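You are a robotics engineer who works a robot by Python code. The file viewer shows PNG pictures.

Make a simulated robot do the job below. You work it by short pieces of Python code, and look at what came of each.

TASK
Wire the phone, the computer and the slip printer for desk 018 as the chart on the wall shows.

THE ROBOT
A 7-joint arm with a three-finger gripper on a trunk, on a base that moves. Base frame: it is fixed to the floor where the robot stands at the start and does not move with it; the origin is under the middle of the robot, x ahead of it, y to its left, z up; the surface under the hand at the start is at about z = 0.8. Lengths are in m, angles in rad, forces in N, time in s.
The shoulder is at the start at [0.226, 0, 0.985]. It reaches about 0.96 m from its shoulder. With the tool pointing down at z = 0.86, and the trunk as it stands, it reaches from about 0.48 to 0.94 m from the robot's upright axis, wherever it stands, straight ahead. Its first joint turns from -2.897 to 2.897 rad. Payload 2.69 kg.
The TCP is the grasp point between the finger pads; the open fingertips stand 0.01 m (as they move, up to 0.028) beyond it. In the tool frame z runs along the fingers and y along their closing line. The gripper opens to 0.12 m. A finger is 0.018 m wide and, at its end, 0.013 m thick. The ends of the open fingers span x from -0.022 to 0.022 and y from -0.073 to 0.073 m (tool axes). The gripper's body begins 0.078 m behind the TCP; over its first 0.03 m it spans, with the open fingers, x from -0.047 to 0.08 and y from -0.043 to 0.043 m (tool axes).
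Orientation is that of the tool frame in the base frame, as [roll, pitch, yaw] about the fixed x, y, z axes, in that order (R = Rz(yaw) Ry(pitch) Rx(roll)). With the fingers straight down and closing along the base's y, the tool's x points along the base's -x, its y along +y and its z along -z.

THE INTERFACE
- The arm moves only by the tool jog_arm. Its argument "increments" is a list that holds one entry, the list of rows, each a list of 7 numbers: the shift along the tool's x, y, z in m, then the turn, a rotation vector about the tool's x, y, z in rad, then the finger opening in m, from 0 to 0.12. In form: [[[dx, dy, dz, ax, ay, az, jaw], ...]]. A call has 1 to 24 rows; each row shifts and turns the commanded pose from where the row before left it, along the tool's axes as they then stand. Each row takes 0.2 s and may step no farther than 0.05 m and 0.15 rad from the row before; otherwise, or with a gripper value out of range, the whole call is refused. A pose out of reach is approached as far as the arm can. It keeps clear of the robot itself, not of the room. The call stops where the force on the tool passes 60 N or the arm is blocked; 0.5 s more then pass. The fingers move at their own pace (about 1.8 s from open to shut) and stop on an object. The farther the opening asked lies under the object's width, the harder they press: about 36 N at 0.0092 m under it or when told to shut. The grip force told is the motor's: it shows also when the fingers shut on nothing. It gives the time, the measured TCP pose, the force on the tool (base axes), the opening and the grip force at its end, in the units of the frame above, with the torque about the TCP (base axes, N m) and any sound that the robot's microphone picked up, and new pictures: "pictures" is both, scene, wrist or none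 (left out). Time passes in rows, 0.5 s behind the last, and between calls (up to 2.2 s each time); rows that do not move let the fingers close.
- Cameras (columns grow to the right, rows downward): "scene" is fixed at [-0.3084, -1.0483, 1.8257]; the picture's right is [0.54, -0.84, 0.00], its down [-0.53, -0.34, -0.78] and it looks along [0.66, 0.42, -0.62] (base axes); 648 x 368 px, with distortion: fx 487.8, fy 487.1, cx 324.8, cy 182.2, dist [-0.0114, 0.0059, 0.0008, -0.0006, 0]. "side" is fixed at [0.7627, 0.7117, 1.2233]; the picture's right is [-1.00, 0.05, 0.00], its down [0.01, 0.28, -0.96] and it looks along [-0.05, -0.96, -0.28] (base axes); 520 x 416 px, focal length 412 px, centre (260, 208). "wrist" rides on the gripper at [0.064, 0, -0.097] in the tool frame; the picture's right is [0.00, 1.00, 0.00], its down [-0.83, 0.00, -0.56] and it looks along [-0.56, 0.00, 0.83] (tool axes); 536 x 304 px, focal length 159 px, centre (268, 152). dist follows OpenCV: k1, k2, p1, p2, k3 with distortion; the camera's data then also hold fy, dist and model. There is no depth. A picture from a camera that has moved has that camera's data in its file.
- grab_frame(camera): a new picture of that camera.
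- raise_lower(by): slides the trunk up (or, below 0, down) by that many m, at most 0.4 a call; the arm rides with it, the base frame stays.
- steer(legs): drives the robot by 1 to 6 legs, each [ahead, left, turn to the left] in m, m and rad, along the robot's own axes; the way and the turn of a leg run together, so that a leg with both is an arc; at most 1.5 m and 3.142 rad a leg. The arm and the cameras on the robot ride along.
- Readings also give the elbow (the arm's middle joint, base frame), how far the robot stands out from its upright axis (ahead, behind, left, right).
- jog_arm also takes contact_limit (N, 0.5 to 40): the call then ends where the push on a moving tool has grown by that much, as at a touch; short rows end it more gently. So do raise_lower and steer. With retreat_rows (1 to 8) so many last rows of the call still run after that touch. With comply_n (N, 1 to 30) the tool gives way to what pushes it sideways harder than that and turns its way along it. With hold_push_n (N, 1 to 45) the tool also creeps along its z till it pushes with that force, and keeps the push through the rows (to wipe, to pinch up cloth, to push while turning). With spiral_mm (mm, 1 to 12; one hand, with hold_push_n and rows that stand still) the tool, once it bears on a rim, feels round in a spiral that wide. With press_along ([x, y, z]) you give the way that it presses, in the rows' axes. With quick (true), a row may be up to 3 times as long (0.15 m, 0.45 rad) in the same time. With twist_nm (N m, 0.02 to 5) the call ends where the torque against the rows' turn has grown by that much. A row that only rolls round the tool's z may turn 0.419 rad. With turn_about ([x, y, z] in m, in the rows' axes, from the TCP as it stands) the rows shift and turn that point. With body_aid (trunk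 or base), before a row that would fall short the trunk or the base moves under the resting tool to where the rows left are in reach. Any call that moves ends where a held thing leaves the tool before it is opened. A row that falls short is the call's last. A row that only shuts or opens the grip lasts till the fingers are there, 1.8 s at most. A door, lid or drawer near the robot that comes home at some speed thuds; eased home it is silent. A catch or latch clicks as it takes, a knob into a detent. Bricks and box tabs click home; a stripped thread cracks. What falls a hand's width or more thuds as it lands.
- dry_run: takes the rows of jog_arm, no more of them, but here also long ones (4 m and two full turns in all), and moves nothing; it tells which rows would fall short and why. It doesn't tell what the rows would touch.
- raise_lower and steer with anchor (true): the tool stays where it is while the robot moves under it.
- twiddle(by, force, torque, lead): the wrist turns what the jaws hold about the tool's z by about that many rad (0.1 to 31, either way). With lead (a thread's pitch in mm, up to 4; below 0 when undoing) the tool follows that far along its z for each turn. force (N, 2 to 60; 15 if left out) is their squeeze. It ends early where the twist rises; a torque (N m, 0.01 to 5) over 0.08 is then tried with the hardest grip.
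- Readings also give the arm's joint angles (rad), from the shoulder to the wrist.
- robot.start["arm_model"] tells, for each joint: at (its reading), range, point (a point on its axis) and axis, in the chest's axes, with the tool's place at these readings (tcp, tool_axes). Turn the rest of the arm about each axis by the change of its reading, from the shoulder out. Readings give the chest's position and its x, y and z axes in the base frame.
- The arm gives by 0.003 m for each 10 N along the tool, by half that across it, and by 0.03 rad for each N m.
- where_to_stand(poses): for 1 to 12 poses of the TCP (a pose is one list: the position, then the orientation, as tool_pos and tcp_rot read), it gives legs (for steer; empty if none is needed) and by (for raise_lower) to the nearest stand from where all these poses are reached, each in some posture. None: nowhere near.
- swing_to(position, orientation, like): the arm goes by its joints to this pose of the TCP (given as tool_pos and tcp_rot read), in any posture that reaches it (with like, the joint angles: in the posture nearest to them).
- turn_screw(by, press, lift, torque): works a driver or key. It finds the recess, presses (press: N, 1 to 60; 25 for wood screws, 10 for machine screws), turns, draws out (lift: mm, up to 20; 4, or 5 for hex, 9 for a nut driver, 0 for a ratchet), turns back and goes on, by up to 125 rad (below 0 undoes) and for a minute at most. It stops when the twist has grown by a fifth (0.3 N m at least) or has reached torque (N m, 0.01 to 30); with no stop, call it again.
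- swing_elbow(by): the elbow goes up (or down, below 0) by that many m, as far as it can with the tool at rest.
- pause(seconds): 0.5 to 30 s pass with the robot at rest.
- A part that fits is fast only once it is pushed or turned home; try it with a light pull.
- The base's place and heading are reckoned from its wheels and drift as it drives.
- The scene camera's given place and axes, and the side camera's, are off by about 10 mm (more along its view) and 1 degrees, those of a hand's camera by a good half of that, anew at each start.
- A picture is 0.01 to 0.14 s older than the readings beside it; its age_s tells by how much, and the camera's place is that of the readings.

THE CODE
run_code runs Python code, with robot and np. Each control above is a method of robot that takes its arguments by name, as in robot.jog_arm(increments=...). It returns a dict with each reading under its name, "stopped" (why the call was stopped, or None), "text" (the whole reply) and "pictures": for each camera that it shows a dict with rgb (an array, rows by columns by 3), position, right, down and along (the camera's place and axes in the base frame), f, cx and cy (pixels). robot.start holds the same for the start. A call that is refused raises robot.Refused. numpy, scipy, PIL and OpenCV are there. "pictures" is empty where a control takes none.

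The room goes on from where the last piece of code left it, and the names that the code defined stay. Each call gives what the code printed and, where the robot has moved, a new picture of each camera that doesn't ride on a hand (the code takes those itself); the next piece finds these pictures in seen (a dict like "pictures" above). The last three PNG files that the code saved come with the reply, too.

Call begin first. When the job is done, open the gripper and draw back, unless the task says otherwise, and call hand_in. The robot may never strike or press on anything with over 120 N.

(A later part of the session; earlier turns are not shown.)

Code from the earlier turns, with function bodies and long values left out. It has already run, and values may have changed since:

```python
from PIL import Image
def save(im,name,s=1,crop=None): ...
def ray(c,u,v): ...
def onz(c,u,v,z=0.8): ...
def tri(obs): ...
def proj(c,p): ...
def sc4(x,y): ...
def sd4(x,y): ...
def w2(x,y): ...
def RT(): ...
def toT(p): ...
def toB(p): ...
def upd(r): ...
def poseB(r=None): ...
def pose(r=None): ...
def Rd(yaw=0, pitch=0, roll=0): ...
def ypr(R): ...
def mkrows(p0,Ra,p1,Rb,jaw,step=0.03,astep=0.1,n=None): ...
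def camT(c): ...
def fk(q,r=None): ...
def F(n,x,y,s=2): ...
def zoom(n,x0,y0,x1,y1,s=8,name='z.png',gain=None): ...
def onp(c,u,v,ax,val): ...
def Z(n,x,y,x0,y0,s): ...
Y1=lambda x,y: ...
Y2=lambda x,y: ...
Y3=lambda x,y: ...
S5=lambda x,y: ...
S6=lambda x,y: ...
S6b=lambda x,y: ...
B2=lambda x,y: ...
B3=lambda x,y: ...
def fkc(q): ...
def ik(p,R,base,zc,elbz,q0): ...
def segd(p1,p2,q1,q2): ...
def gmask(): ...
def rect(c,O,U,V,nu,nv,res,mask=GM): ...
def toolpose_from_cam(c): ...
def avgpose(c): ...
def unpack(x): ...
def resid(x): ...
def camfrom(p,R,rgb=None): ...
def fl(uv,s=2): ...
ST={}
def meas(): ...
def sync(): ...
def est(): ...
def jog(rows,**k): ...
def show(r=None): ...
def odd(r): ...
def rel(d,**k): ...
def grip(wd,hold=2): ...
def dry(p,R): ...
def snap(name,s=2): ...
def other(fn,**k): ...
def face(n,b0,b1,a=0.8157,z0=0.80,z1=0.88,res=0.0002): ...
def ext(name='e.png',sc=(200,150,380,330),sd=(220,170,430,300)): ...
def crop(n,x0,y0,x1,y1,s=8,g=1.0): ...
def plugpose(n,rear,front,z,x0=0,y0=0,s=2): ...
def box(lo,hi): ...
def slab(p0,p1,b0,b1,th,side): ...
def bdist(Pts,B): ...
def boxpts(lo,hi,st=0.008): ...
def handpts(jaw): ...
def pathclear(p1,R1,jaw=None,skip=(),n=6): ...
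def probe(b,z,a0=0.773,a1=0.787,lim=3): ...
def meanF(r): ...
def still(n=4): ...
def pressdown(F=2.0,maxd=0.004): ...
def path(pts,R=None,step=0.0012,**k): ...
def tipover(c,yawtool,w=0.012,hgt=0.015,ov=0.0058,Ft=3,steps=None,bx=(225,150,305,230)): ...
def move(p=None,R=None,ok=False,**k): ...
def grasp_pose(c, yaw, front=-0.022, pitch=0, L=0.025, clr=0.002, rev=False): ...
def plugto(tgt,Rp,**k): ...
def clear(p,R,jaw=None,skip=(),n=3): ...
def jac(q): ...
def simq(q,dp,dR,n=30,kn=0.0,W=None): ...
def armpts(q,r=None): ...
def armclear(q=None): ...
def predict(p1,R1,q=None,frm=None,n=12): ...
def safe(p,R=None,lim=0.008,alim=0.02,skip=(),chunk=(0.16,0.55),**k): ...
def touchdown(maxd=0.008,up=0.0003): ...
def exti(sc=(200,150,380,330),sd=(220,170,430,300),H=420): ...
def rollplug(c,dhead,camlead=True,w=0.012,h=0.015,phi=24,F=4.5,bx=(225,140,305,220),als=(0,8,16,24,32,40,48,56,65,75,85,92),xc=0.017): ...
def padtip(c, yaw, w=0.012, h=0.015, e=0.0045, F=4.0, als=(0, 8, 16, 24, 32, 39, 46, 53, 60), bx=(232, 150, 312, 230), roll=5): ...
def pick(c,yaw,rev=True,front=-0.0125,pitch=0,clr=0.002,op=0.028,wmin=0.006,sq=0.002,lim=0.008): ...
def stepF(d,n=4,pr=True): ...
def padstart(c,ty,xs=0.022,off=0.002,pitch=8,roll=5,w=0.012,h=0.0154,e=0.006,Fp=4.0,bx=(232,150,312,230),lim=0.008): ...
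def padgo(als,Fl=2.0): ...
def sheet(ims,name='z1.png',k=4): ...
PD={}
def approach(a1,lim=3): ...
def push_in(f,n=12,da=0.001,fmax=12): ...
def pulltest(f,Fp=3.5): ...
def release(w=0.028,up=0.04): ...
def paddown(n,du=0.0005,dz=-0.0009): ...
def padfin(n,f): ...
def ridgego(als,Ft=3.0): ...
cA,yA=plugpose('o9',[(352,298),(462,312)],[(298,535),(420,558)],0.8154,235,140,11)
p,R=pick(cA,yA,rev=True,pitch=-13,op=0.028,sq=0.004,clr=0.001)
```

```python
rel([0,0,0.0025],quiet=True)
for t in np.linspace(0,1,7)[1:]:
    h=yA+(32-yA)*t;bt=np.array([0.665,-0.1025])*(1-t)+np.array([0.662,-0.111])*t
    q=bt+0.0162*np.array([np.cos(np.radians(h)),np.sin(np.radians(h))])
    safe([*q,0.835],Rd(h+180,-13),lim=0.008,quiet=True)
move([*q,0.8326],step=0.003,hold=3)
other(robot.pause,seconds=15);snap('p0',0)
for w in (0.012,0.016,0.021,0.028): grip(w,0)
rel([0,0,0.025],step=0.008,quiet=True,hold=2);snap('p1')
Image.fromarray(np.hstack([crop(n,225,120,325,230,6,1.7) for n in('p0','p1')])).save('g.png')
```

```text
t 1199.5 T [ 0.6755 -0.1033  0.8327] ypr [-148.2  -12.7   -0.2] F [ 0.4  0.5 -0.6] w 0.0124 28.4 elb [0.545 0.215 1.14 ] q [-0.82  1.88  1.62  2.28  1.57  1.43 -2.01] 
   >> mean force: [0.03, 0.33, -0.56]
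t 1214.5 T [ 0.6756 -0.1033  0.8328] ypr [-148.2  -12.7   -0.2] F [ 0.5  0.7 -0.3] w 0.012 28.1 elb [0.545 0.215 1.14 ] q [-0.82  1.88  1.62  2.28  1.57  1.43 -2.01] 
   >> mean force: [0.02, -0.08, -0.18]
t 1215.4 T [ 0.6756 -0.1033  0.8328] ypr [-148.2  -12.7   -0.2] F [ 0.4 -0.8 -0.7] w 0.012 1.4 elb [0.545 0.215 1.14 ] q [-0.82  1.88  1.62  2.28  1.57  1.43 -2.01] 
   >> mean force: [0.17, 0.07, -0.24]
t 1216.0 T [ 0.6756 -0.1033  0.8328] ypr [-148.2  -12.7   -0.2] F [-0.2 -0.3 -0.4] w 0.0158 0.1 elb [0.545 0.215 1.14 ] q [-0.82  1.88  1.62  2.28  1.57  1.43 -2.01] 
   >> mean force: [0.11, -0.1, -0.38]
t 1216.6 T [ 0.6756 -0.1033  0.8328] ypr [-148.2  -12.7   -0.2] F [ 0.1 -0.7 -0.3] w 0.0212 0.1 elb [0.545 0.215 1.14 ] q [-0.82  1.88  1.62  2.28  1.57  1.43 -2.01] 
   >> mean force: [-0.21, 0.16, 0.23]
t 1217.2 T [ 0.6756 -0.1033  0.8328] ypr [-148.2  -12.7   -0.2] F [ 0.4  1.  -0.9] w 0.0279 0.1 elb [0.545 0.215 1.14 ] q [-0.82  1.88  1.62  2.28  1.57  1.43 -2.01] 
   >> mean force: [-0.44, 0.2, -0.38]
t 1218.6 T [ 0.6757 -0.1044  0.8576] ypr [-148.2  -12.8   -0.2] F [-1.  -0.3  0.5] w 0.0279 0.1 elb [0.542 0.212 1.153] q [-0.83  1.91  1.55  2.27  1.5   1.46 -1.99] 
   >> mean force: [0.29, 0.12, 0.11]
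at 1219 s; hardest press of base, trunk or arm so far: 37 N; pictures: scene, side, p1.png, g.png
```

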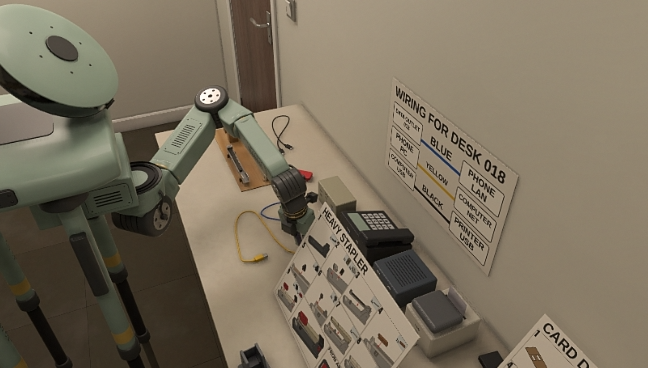

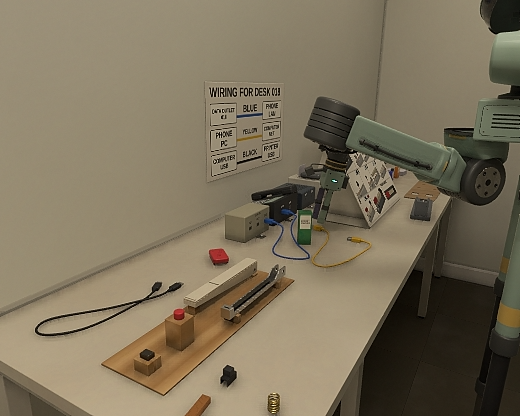

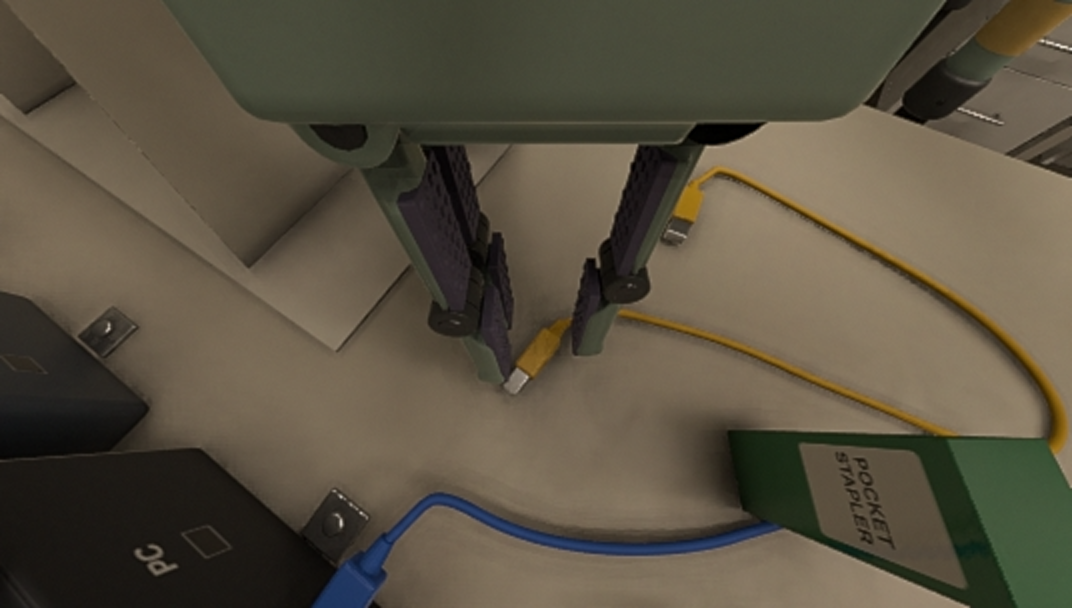

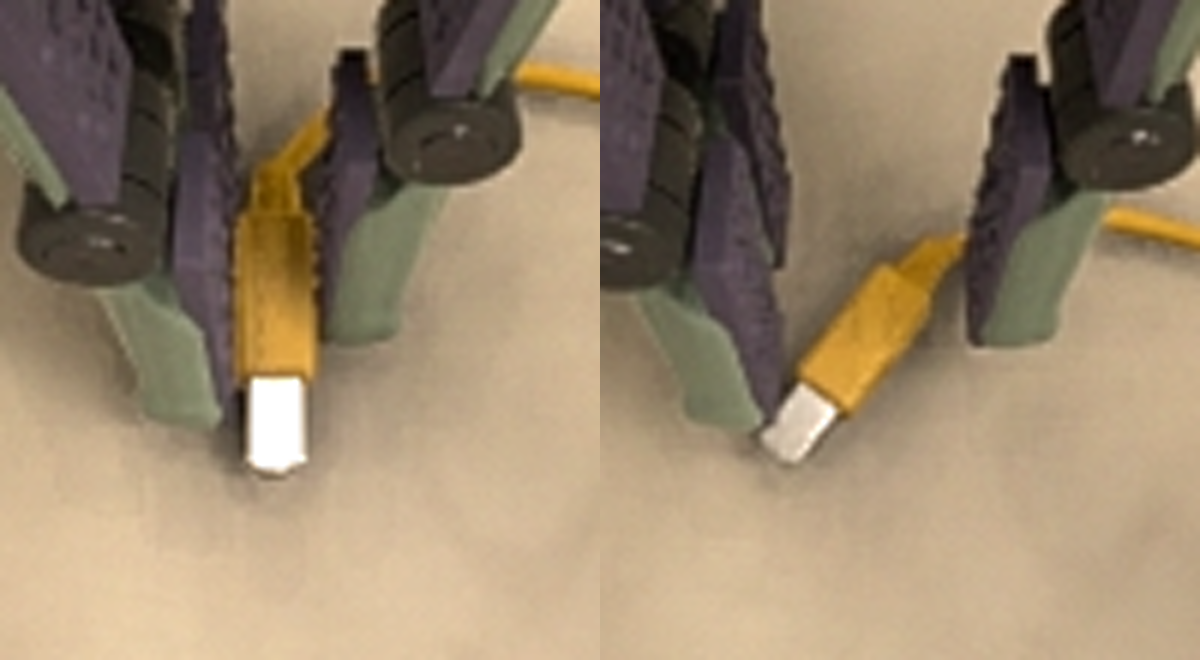

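```python
safe([0.665,-0.098,0.865],Rd(177,0),jaw=0.05,hold=4,lim=0.008);snap('p2')
Image.fromarray(crop('p2',235,150,325,240,9,1.4)).save('z2.png')
```

```text
t 1220.3 T [ 0.6699 -0.1009  0.8609] ypr [-165.6   -6.4   -1.2] F [ 0.1 -0.7  0.3] w 0.0501 0.1 elb [0.533 0.226 1.134] q [-0.88  1.86  1.52  2.24  1.42  1.46 -1.6 ] 
   >> mean force: [-0.03, -0.32, -0.16]
t 1222.0 T [ 0.6664 -0.097   0.8656] ypr [177.2  -0.3   0. ] F [-0.1  0.   1.2] w 0.0501 0.1 elb [0.53  0.238 1.112] q [-0.9   1.8   1.48  2.19  1.34  1.51 -1.23] 
   >> mean force: [-0.09, -0.37, -0.17]
    clr (0.029, 'body', 'board') (0.065, 'fore', 'board', 0.0)
at 1222 s; hardest press of base, trunk or arm so far: 37 N; pictures: scene, side, p2.png, z2.png
```

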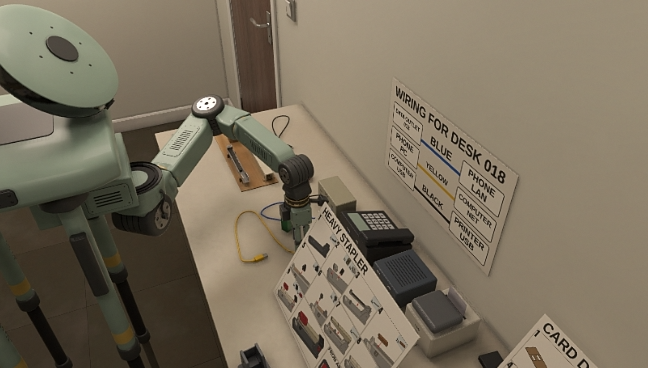

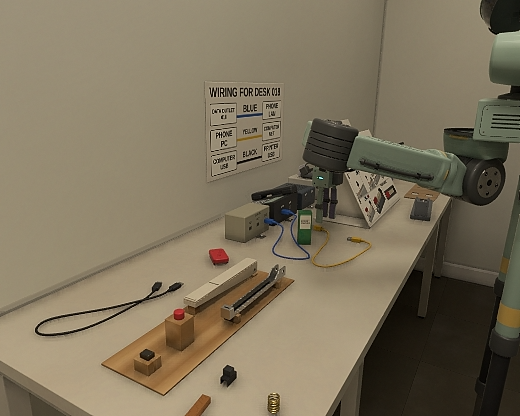

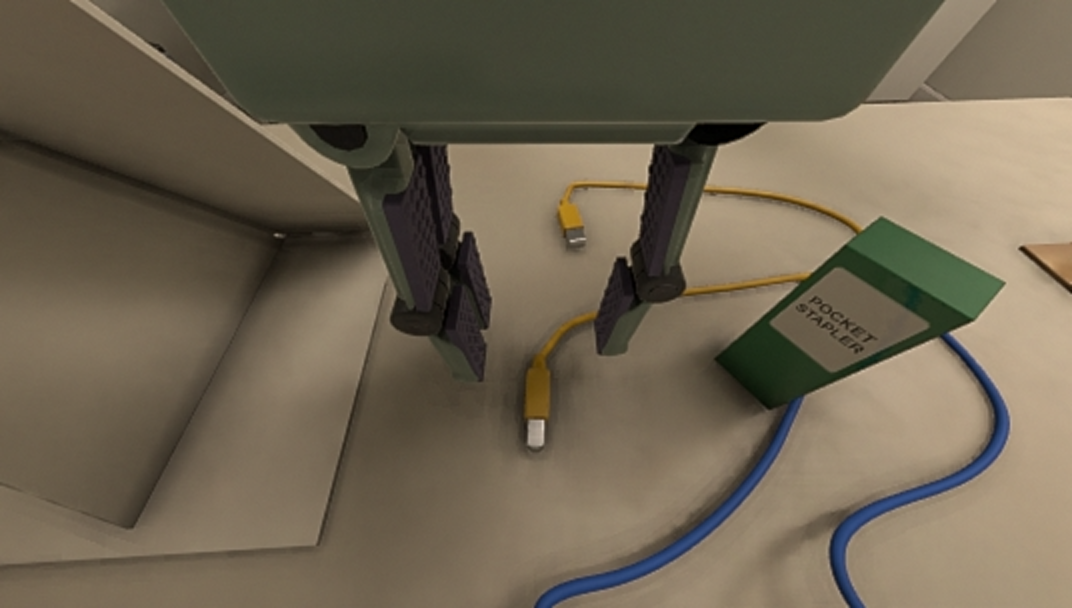

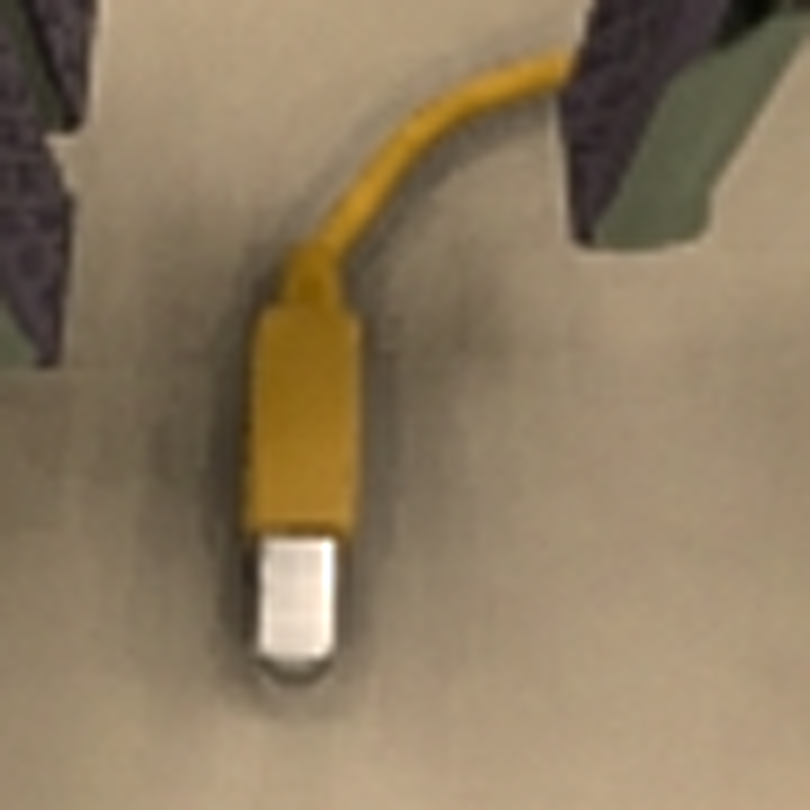

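```python
cA,yA=plugpose('p2',[(255,312),(362,312)],[(248,525),(355,527)],0.8154,235,150,9)
R=Rd(yA+180,13,4);Rl=Rd(yA+180,0);E=np.r_[cA[:2],0.8154]+Rl[:,0]*0.006
p=E-R@np.array([0.022,0,0.0265]);p2=p+Rl[:,1]*0.022+[0,0,-0.006]
print(clear(p,R,0),clear(p2,R,0),armclear(predict(p2,R)[-1])[0])
assert clear(p2,R,0)[0][0]>0.015 and armclear(predict(p2,R)[-1])[0][0]>0.02
padstart(cA,yA+180,off=-0.006,pitch=13,roll=4,bx=(232,125,322,215),lim=0.012)
padgo([8,16,24,32]);ridgego([39,46,53,58,63,68,73,78,83])
sheet(PD['ims'][1:])
```

```text
rear [ 0.6726 -0.0988  0.8154] front [ 0.6968 -0.1006  0.8154] len 0.0243 yaw -4.3 widths 0.0125 0.0115
[(0.039, 'cam', 'phone'), (0.057, 'body', 'green'), (0.062, 'cam', 'handset')] [(0.037, 'cam', 'phone'), (0.041, 'wrist', 'board'), (0.043, 'body', 'board')] (0.046, 'fore', 'board', 0.0)
contact 10 [ 0.0002 -0.0001 -0.0015] [-0.4792  0.4247  5.01  ]
   8 0.2 [-0.4  1.2  3.8] [ 0.6753 -0.0998  0.845 ]
   16 -0.0 [-0.9  0.8  4.5] [ 0.6753 -0.1021  0.8451]
   24 0.1 [0.3 0.6 4.2] [ 0.6759 -0.1038  0.8456]
   32 -0.2 [1.1 1.3 7.3] [ 0.6756 -0.107   0.8464]
  r 39 0.7 [-0.4 -0.3  7.5] [ 0.675  -0.1093  0.8463]
  r 46 0.5 [ 0.4 -0.5  5.1] [ 0.6749 -0.1123  0.8461]
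  r 53 -0.0 [ 0.6 -0.7  4.2] [ 0.6745 -0.1137  0.8466]
  r 58 -0.2 [-0.3 -1.3  4.6] [ 0.6742 -0.1148  0.8455]
  r 63 -0.3 [ 0.8 -1.   2.4] [ 0.6739 -0.1176  0.8459]
  r 68 -0.9 [ 0.3 -1.7  5.3] [ 0.6735 -0.1179  0.8453]
  r 73 -0.4 [-0.6 -2.5  5.8] [ 0.6735 -0.1203  0.8447]
  r 78 -0.4 [ 0.2 -0.1  0.2] [ 0.6733 -0.1215  0.8429]
  r 83 -1.7 [-0.1 -0.1 -0. ] [ 0.6739 -0.1222  0.8401]
at 1250 s; hardest press of base, trunk or arm so far: 37 N; pictures: scene, side, z1.png
```

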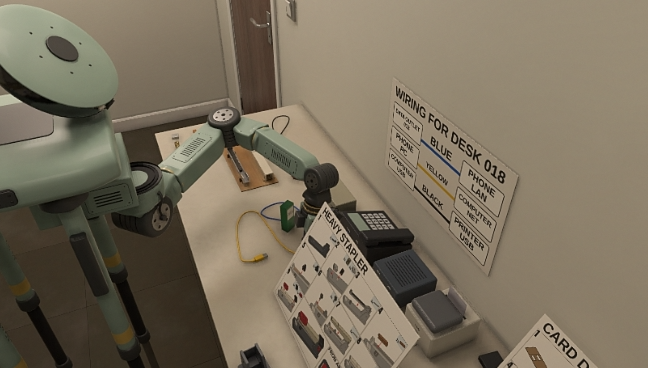

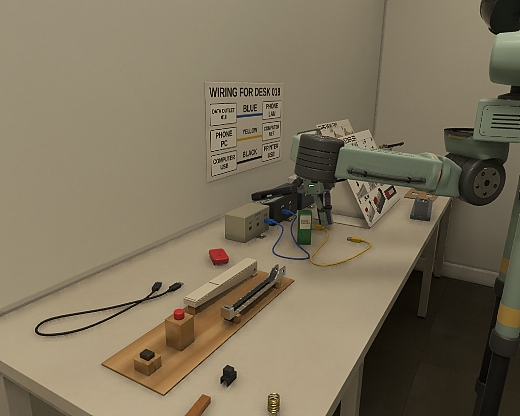

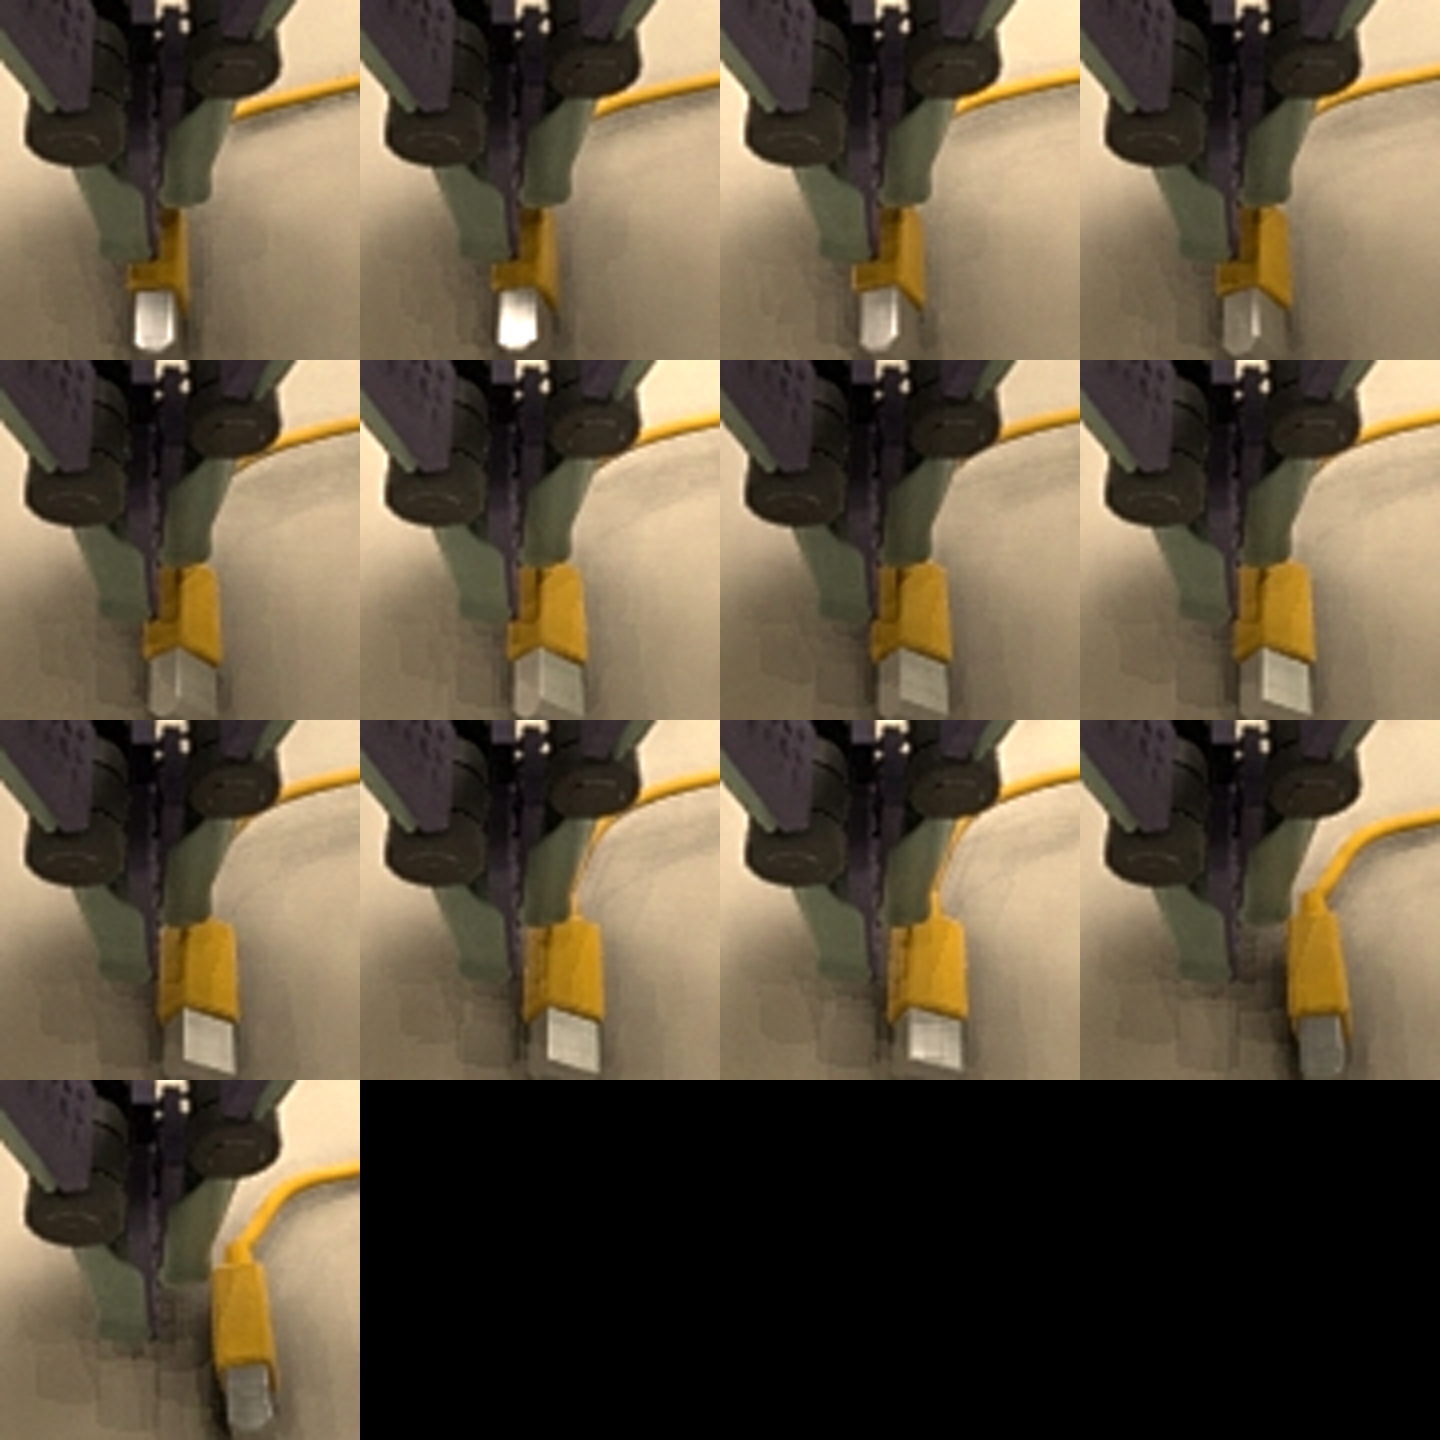

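```python
rel([0,0,0.02],step=0.008,quiet=True)
safe([0.665,-0.098,0.865],Rd(177,0),jaw=0.05,hold=4,lim=0.008);snap('p3',0)
Image.fromarray(crop('p3',235,150,325,240,9,1.4)).save('z2.png')
```

```text
t 1252.7 T [ 0.665  -0.0976  0.8636] ypr [176.9  -0.1   0.2] F [-0.4  0.1 -0.6] w 0.0501 0.0 elb [0.533 0.236 1.113] q [-0.9   1.79  1.48  2.19  1.34  1.51 -1.23] 
   >> mean force: [0.12, -0.28, -0.19]
    clr (0.039, 'wrist', 'board') (0.065, 'fore', 'board', 0.0)
at 1253 s; hardest press of base, trunk or arm so far: 37 N; pictures: scene, side, z2.png
```

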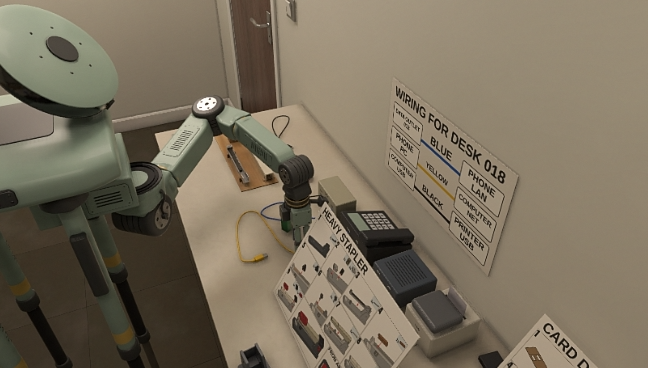

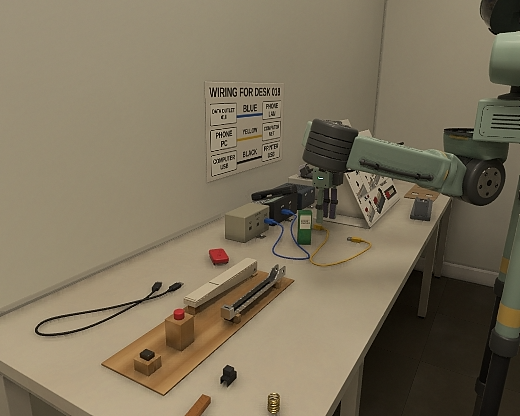

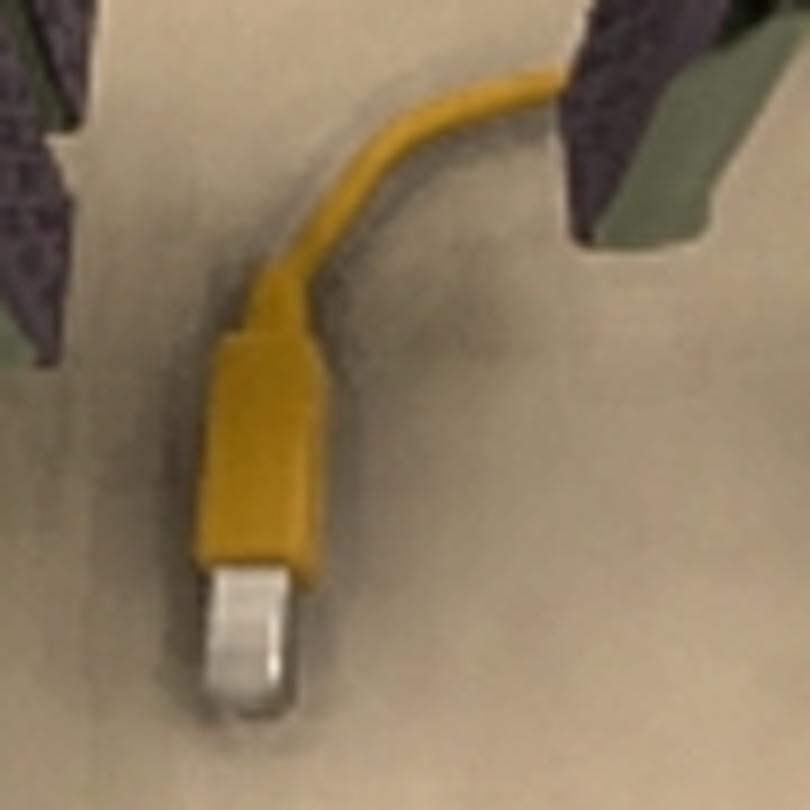

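```python
cA,yA=plugpose('p3',[(213,338),(310,338)],[(196,558),(300,562)],0.816,235,150,9)
padstart(cA,yA+180,off=-0.0075,pitch=13,roll=3,e=0.007,h=0.016,Fp=3.5,bx=(232,125,322,215),lim=0.012)
PD['al']=6
padgo([14,22,30]);ridgego([37,44,51])
sheet(PD['ims'])
```

```text
rear [ 0.6752 -0.105   0.816 ] front [ 0.6995 -0.1071  0.816 ] len 0.0243 yaw -5.1 widths 0.0111 0.0109
contact 10 [ 0.0002  0.0009 -0.0024] [0.2499 1.6154 4.89  ]
   14 0.3 [0.3 0.5 2.9] [ 0.68   -0.1047  0.8441]
   22 -0.1 [0.7 0.4 5.4] [ 0.6787 -0.1078  0.845 ]
   30 0.3 [-0.4  0.4  2.8] [ 0.6792 -0.1111  0.8454]
  r 37 -0.0 [-0.3  0.8  4.3] [ 0.6786 -0.1142  0.8465]
  r 44 0.2 [-0.7  0.3  5.2] [ 0.6784 -0.1142  0.8465]
  r 51 0.1 [-1.1 -0.4  4.8] [ 0.6786 -0.1185  0.8458]
at 1273 s; hardest press of base, trunk or arm so far: 37 N; pictures: scene, side, z1.png
```

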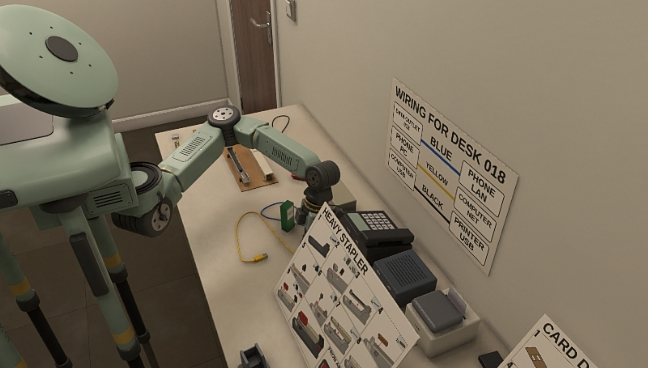

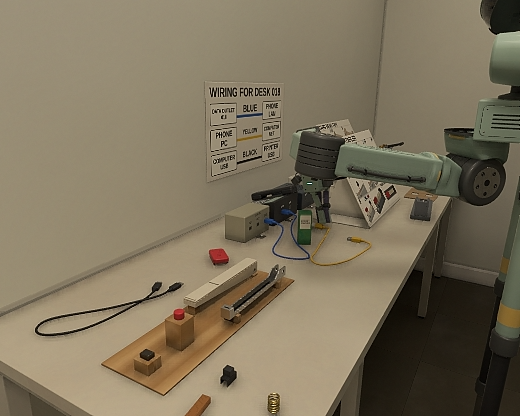

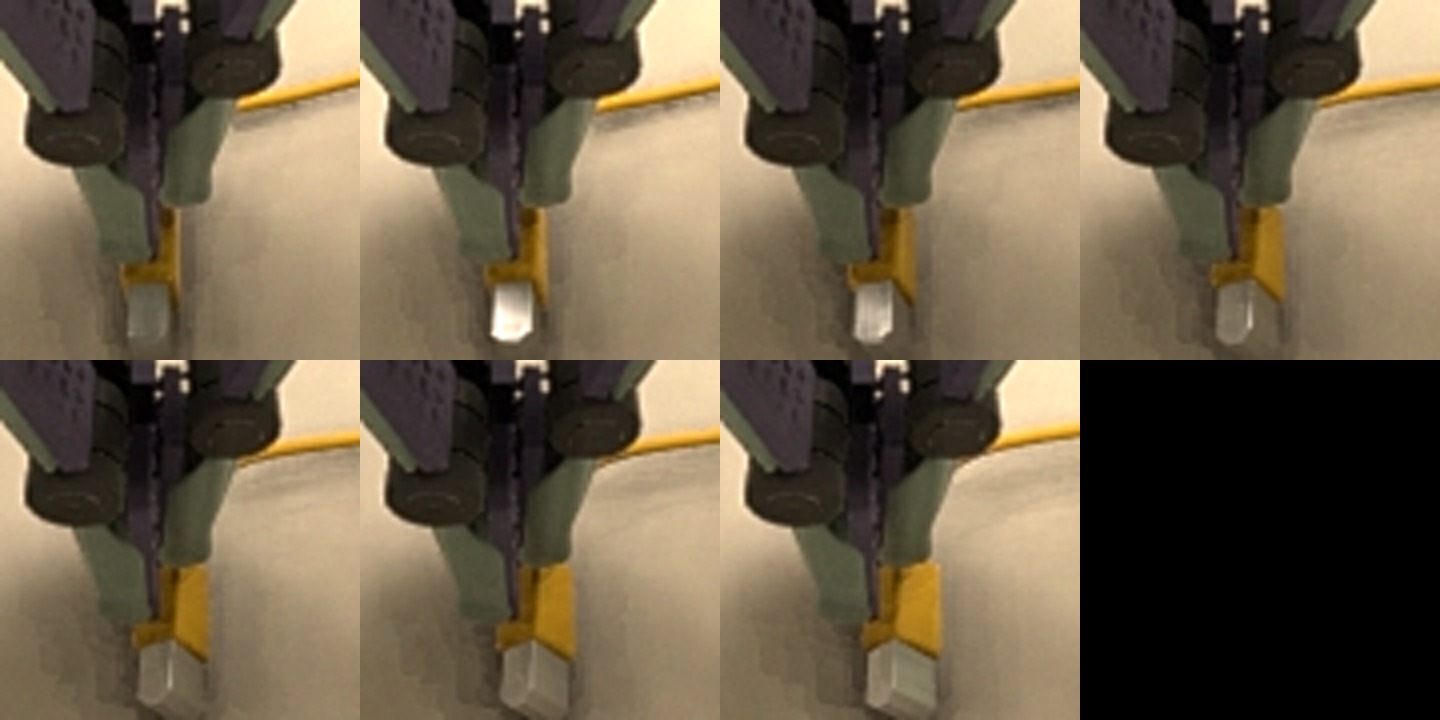

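```python
def pressgo(dus,Ft=5.0,dz0=-0.0003):
    f=PD['f']
    for du in dus:
        p0,Ra=est();dz=min(dz0+np.clip((f[2]-Ft)/3300*0.8,-0.0009,0.0006),0.0003)
        f=meanF(jog(mkrows(p0,Ra,p0+PD['d']*du+[0,0,dz],Ra,0,n=2)+[[0]*7]*4));print('  p',round(du*1000,1),round(dz*1000,1),f.round(1),ST['pm'].round(4));snap('u',0);PD['ims'].append(crop('u',*PD['bx'],4,1.8))
    PD['f']=f
PD['ims']=[];pressgo([0.0012]*4+[0.0008]*4);sheet(PD['ims'])
```

```text
p 1.2 -0.3 [ 0.8 -0.4  5. ] [ 0.678  -0.1191  0.8462]
  p 1.2 -0.3 [-0.  -1.5  6.9] [ 0.6779 -0.12    0.8461]
  p 1.2 0.2 [ 0.1 -1.   2.9] [ 0.6768 -0.1201  0.8446]
  p 1.2 -0.8 [-0.3 -0.9  3.7] [ 0.6771 -0.122   0.8443]
  p 0.8 -0.6 [-0.5 -1.4  3.8] [ 0.6773 -0.123   0.8426]
  p 0.8 -0.6 [ 0.  -1.3  3. ] [ 0.6772 -0.1236  0.8423]
  p 0.8 -0.8 [ 0.1 -0.3  0.7] [ 0.6769 -0.1247  0.84  ]
  p 0.8 -1.2 [ 0.1 -0.2  0.4] [ 0.6771 -0.1256  0.8396]
at 1283 s; hardest press of base, trunk or arm so far: 37 N; pictures: scene, side, z1.png
```

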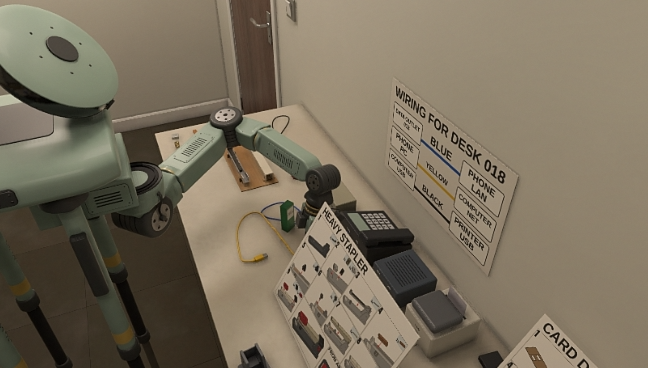

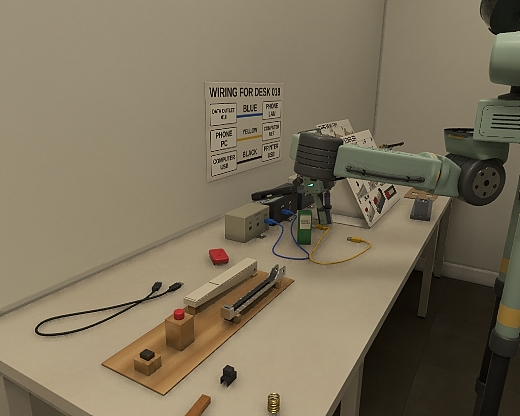

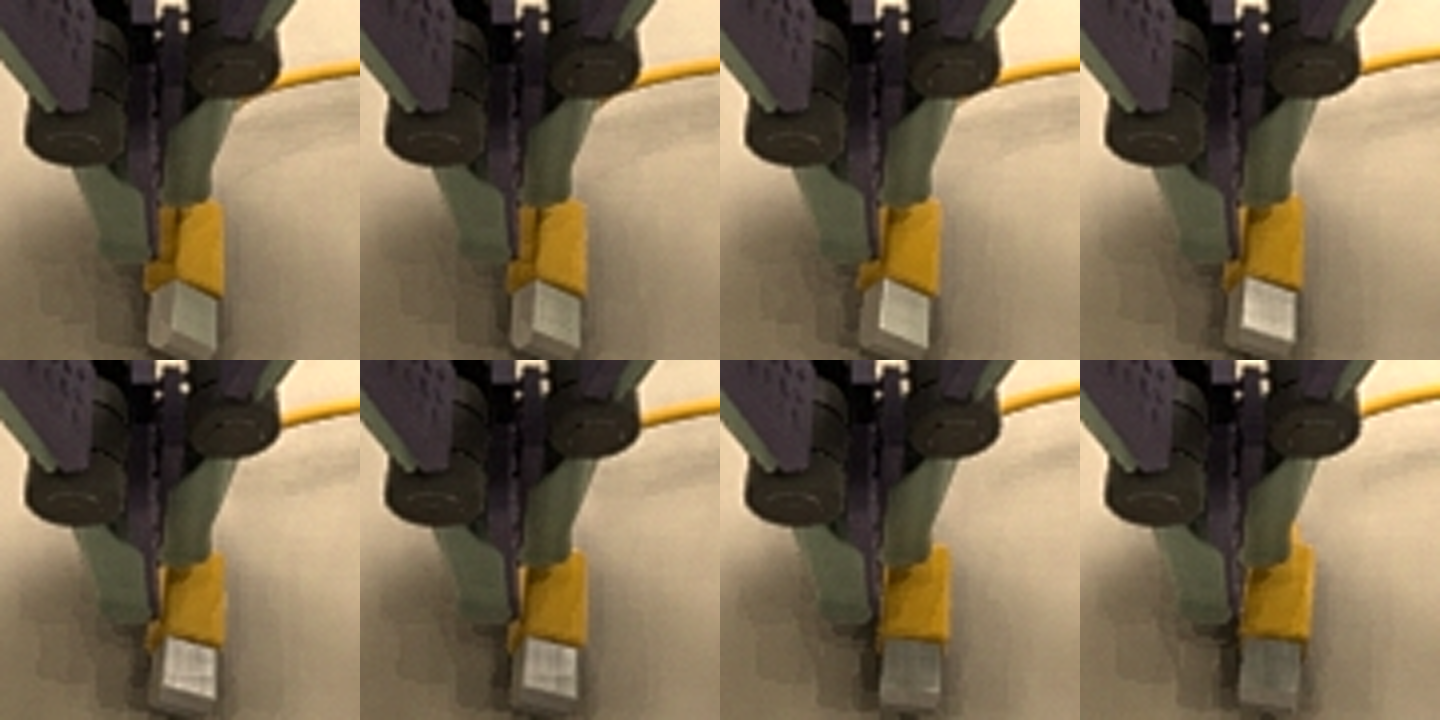

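```python
PD['ims']=[];pressgo([0,-0.002,-0.002,-0.002,-0.002,-0.003,-0.003,-0.003,-0.003,-0.003,-0.003,-0.002],Ft=1.2,dz0=0);sheet(PD['ims'])
```

```text
p 0 -0.2 [-0.  -0.1  0.4] [ 0.6772 -0.1257  0.8397]
  p -2.0 -0.2 [-0.2 -0.5  0.6] [ 0.6784 -0.1234  0.8391]
  p -2.0 -0.2 [-0.1  0.1  1.5] [ 0.6773 -0.1212  0.8392]
  p -2.0 0.1 [ 0.  -0.2  0.2] [ 0.678  -0.1201  0.8398]
  p -2.0 -0.2 [-0.4 -0.6  2.1] [ 0.678  -0.1187  0.8396]
  p -3.0 0.2 [-0.1  0.   0.5] [ 0.6786 -0.1145  0.8393]
  p -3.0 -0.2 [-0.3 -0.7  1.9] [ 0.6786 -0.1132  0.8396]
  p -3.0 0.2 [-0.3  0.1  0.4] [ 0.6791 -0.1097  0.84  ]
  p -3.0 -0.2 [ 0.3 -0.3  1.7] [ 0.6795 -0.1055  0.84  ]
  p -3.0 0.1 [ 0.3 -0.5  0.5] [ 0.6796 -0.1024  0.8394]
  p -3.0 -0.2 [ 0.1 -0.2  1.4] [ 0.6798 -0.0992  0.8387]
  p -2.0 0.1 [-0.1 -0.4  0.5] [ 0.6814 -0.0979  0.8398]
at 1299 s; hardest press of base, trunk or arm so far: 37 N; pictures: scene, side, z1.png
```

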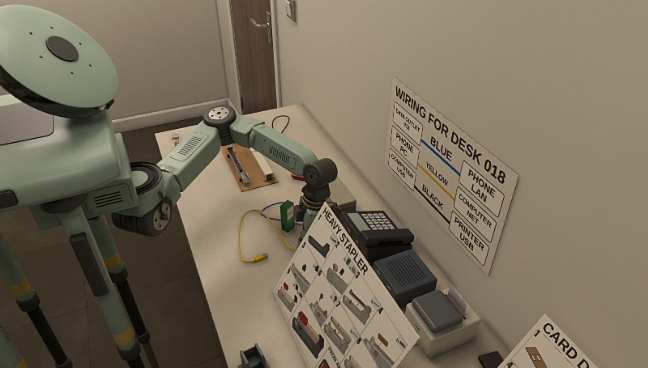

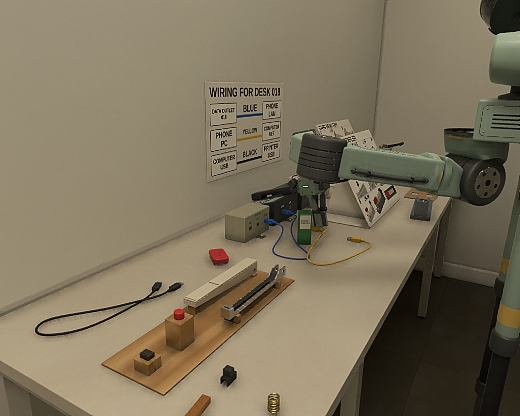

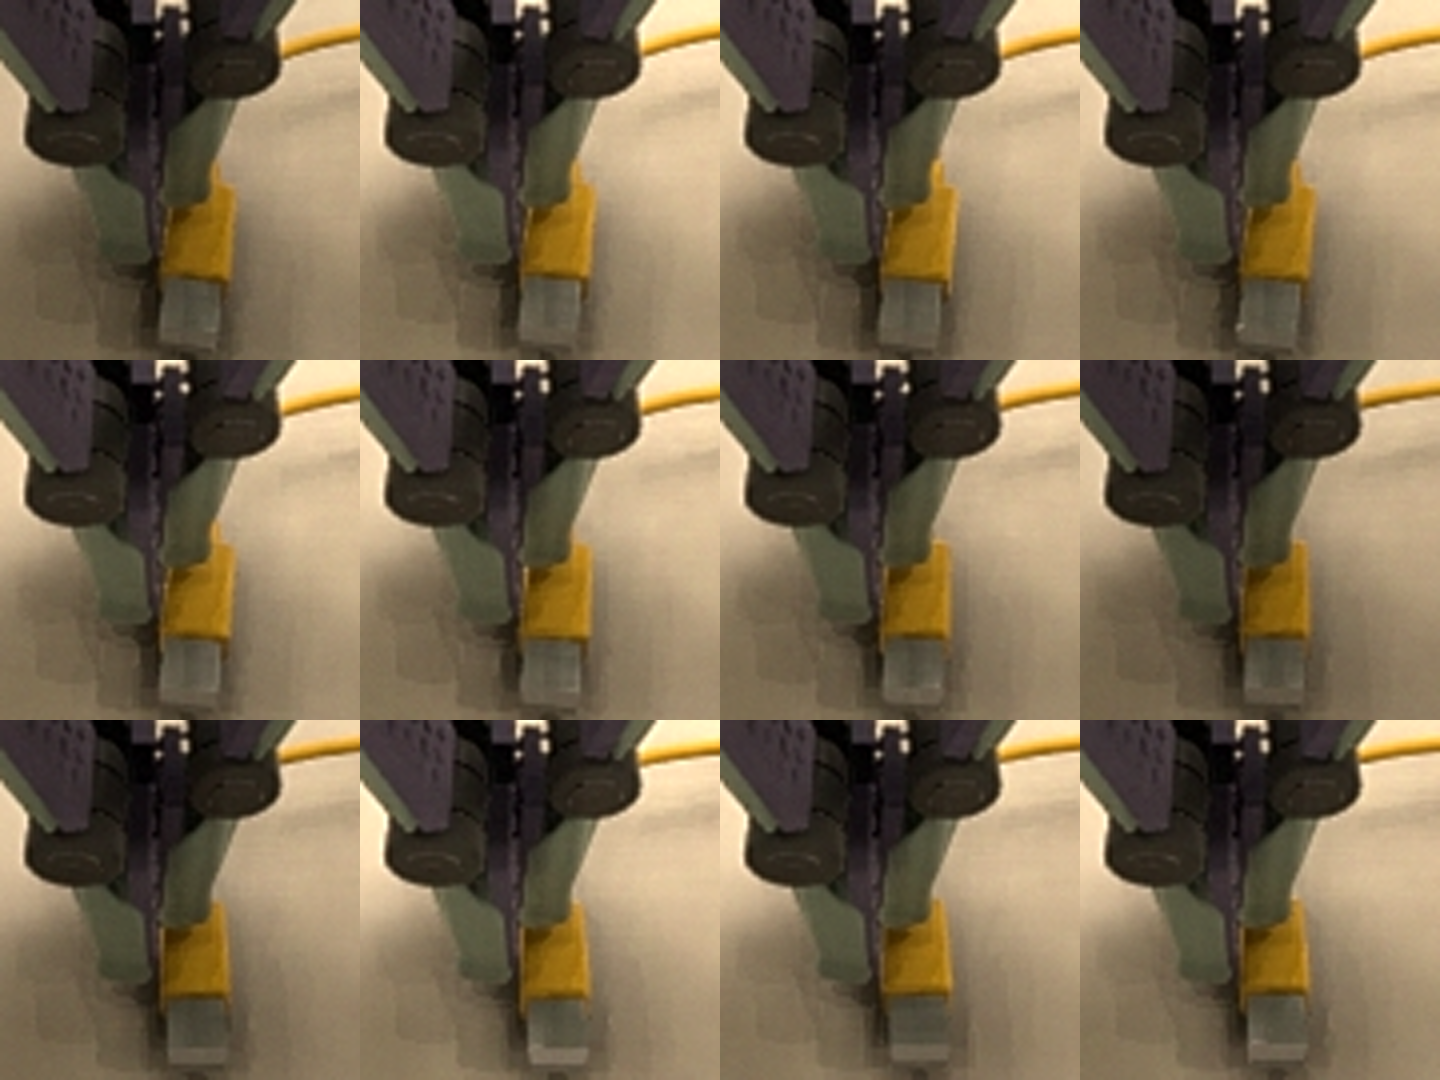

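```python
other(robot.pause,seconds=10)
PD['ims']=[];snap('u',0);PD['ims'].append(crop('u',245,160,305,220,6,1.8))
for dz in (0.0008,0.0008,0.0008):
    f,r=stepF([0,0,dz]);snap('u',0);PD['ims'].append(crop('u',245,160,305,220,6,1.8))
sheet(PD['ims'])
```

```text
t 1309.0 T [ 0.6814 -0.0979  0.8397] ypr [175.2  12.8   2.9] F [-0.2  0.2  0.2] w 0.0 29.9 elb [0.553 0.221 1.084] q [-0.82  1.72  1.57  1.98  1.21  1.58 -1.04] 
   >> mean force: [-0.15, -0.09, 0.37]
   [0.     0.     0.0008] [ 0.6814 -0.0979  0.8397] [-0.1 -0.1  0.1] [] None
   [0.     0.     0.0008] [ 0.6812 -0.0968  0.8415] [-0.2  0.4  0.1] [] None
   [0.     0.     0.0008] [ 0.6812 -0.0968  0.8417] [-0.2 -0.1 -0. ] [] None
at 1312 s; hardest press of base, trunk or arm so far: 37 N; pictures: scene, side, z1.png
```

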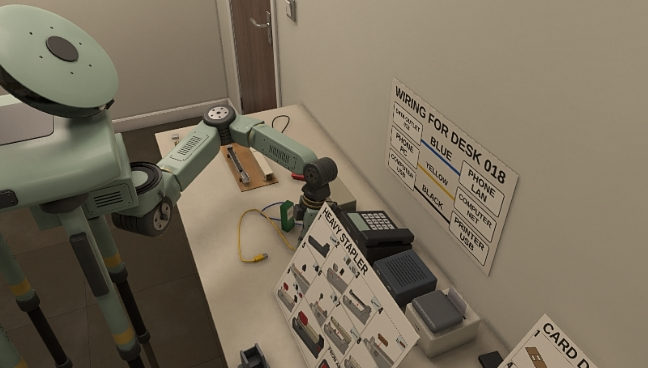

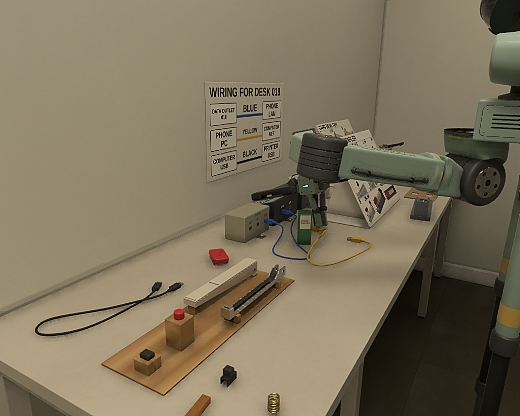

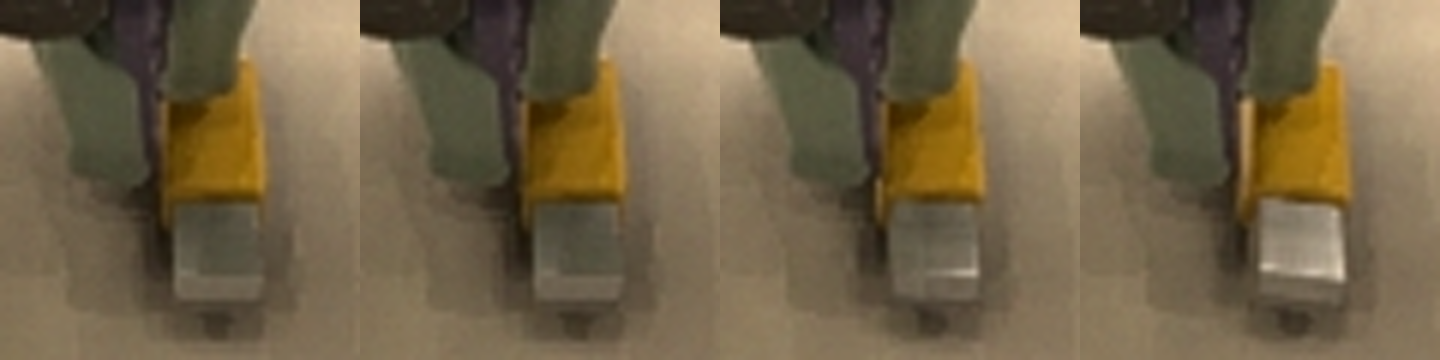

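```python
PD['ims']=[]
for dz in (0.001,0.001,0.001,0.001,0.002,0.002,0.004,0.008):
    f,r=stepF([0,0,dz],pr=False);snap('u',0);PD['ims'].append(crop('u',245,150,325,230,4,1.8))
sheet(PD['ims'])
safe([0.665,-0.085,0.865],Rd(177,0),jaw=0.05,hold=4,lim=0.008);snap('p4')
Image.fromarray(crop('p4',235,150,325,240,9,1.4)).save('z2.png')
```

```text
t 1323.0 T [ 0.6651 -0.0849  0.8643] ypr [176.5   0.3   0. ] F [ 0.3 -0.4  0.1] w 0.0496 0.2 elb [0.518 0.243 1.117] q [-0.93  1.81  1.49  2.2   1.32  1.5  -1.18] 
   >> mean force: [-0.13, -0.03, 0.2]
    clr (0.051, 'fing', 'green') (0.076, 'fore', 'board', 0.0)
at 1323 s; hardest press of base, trunk or arm so far: 37 N; pictures: scene, side, z1.png, p4.png, z2.png
```

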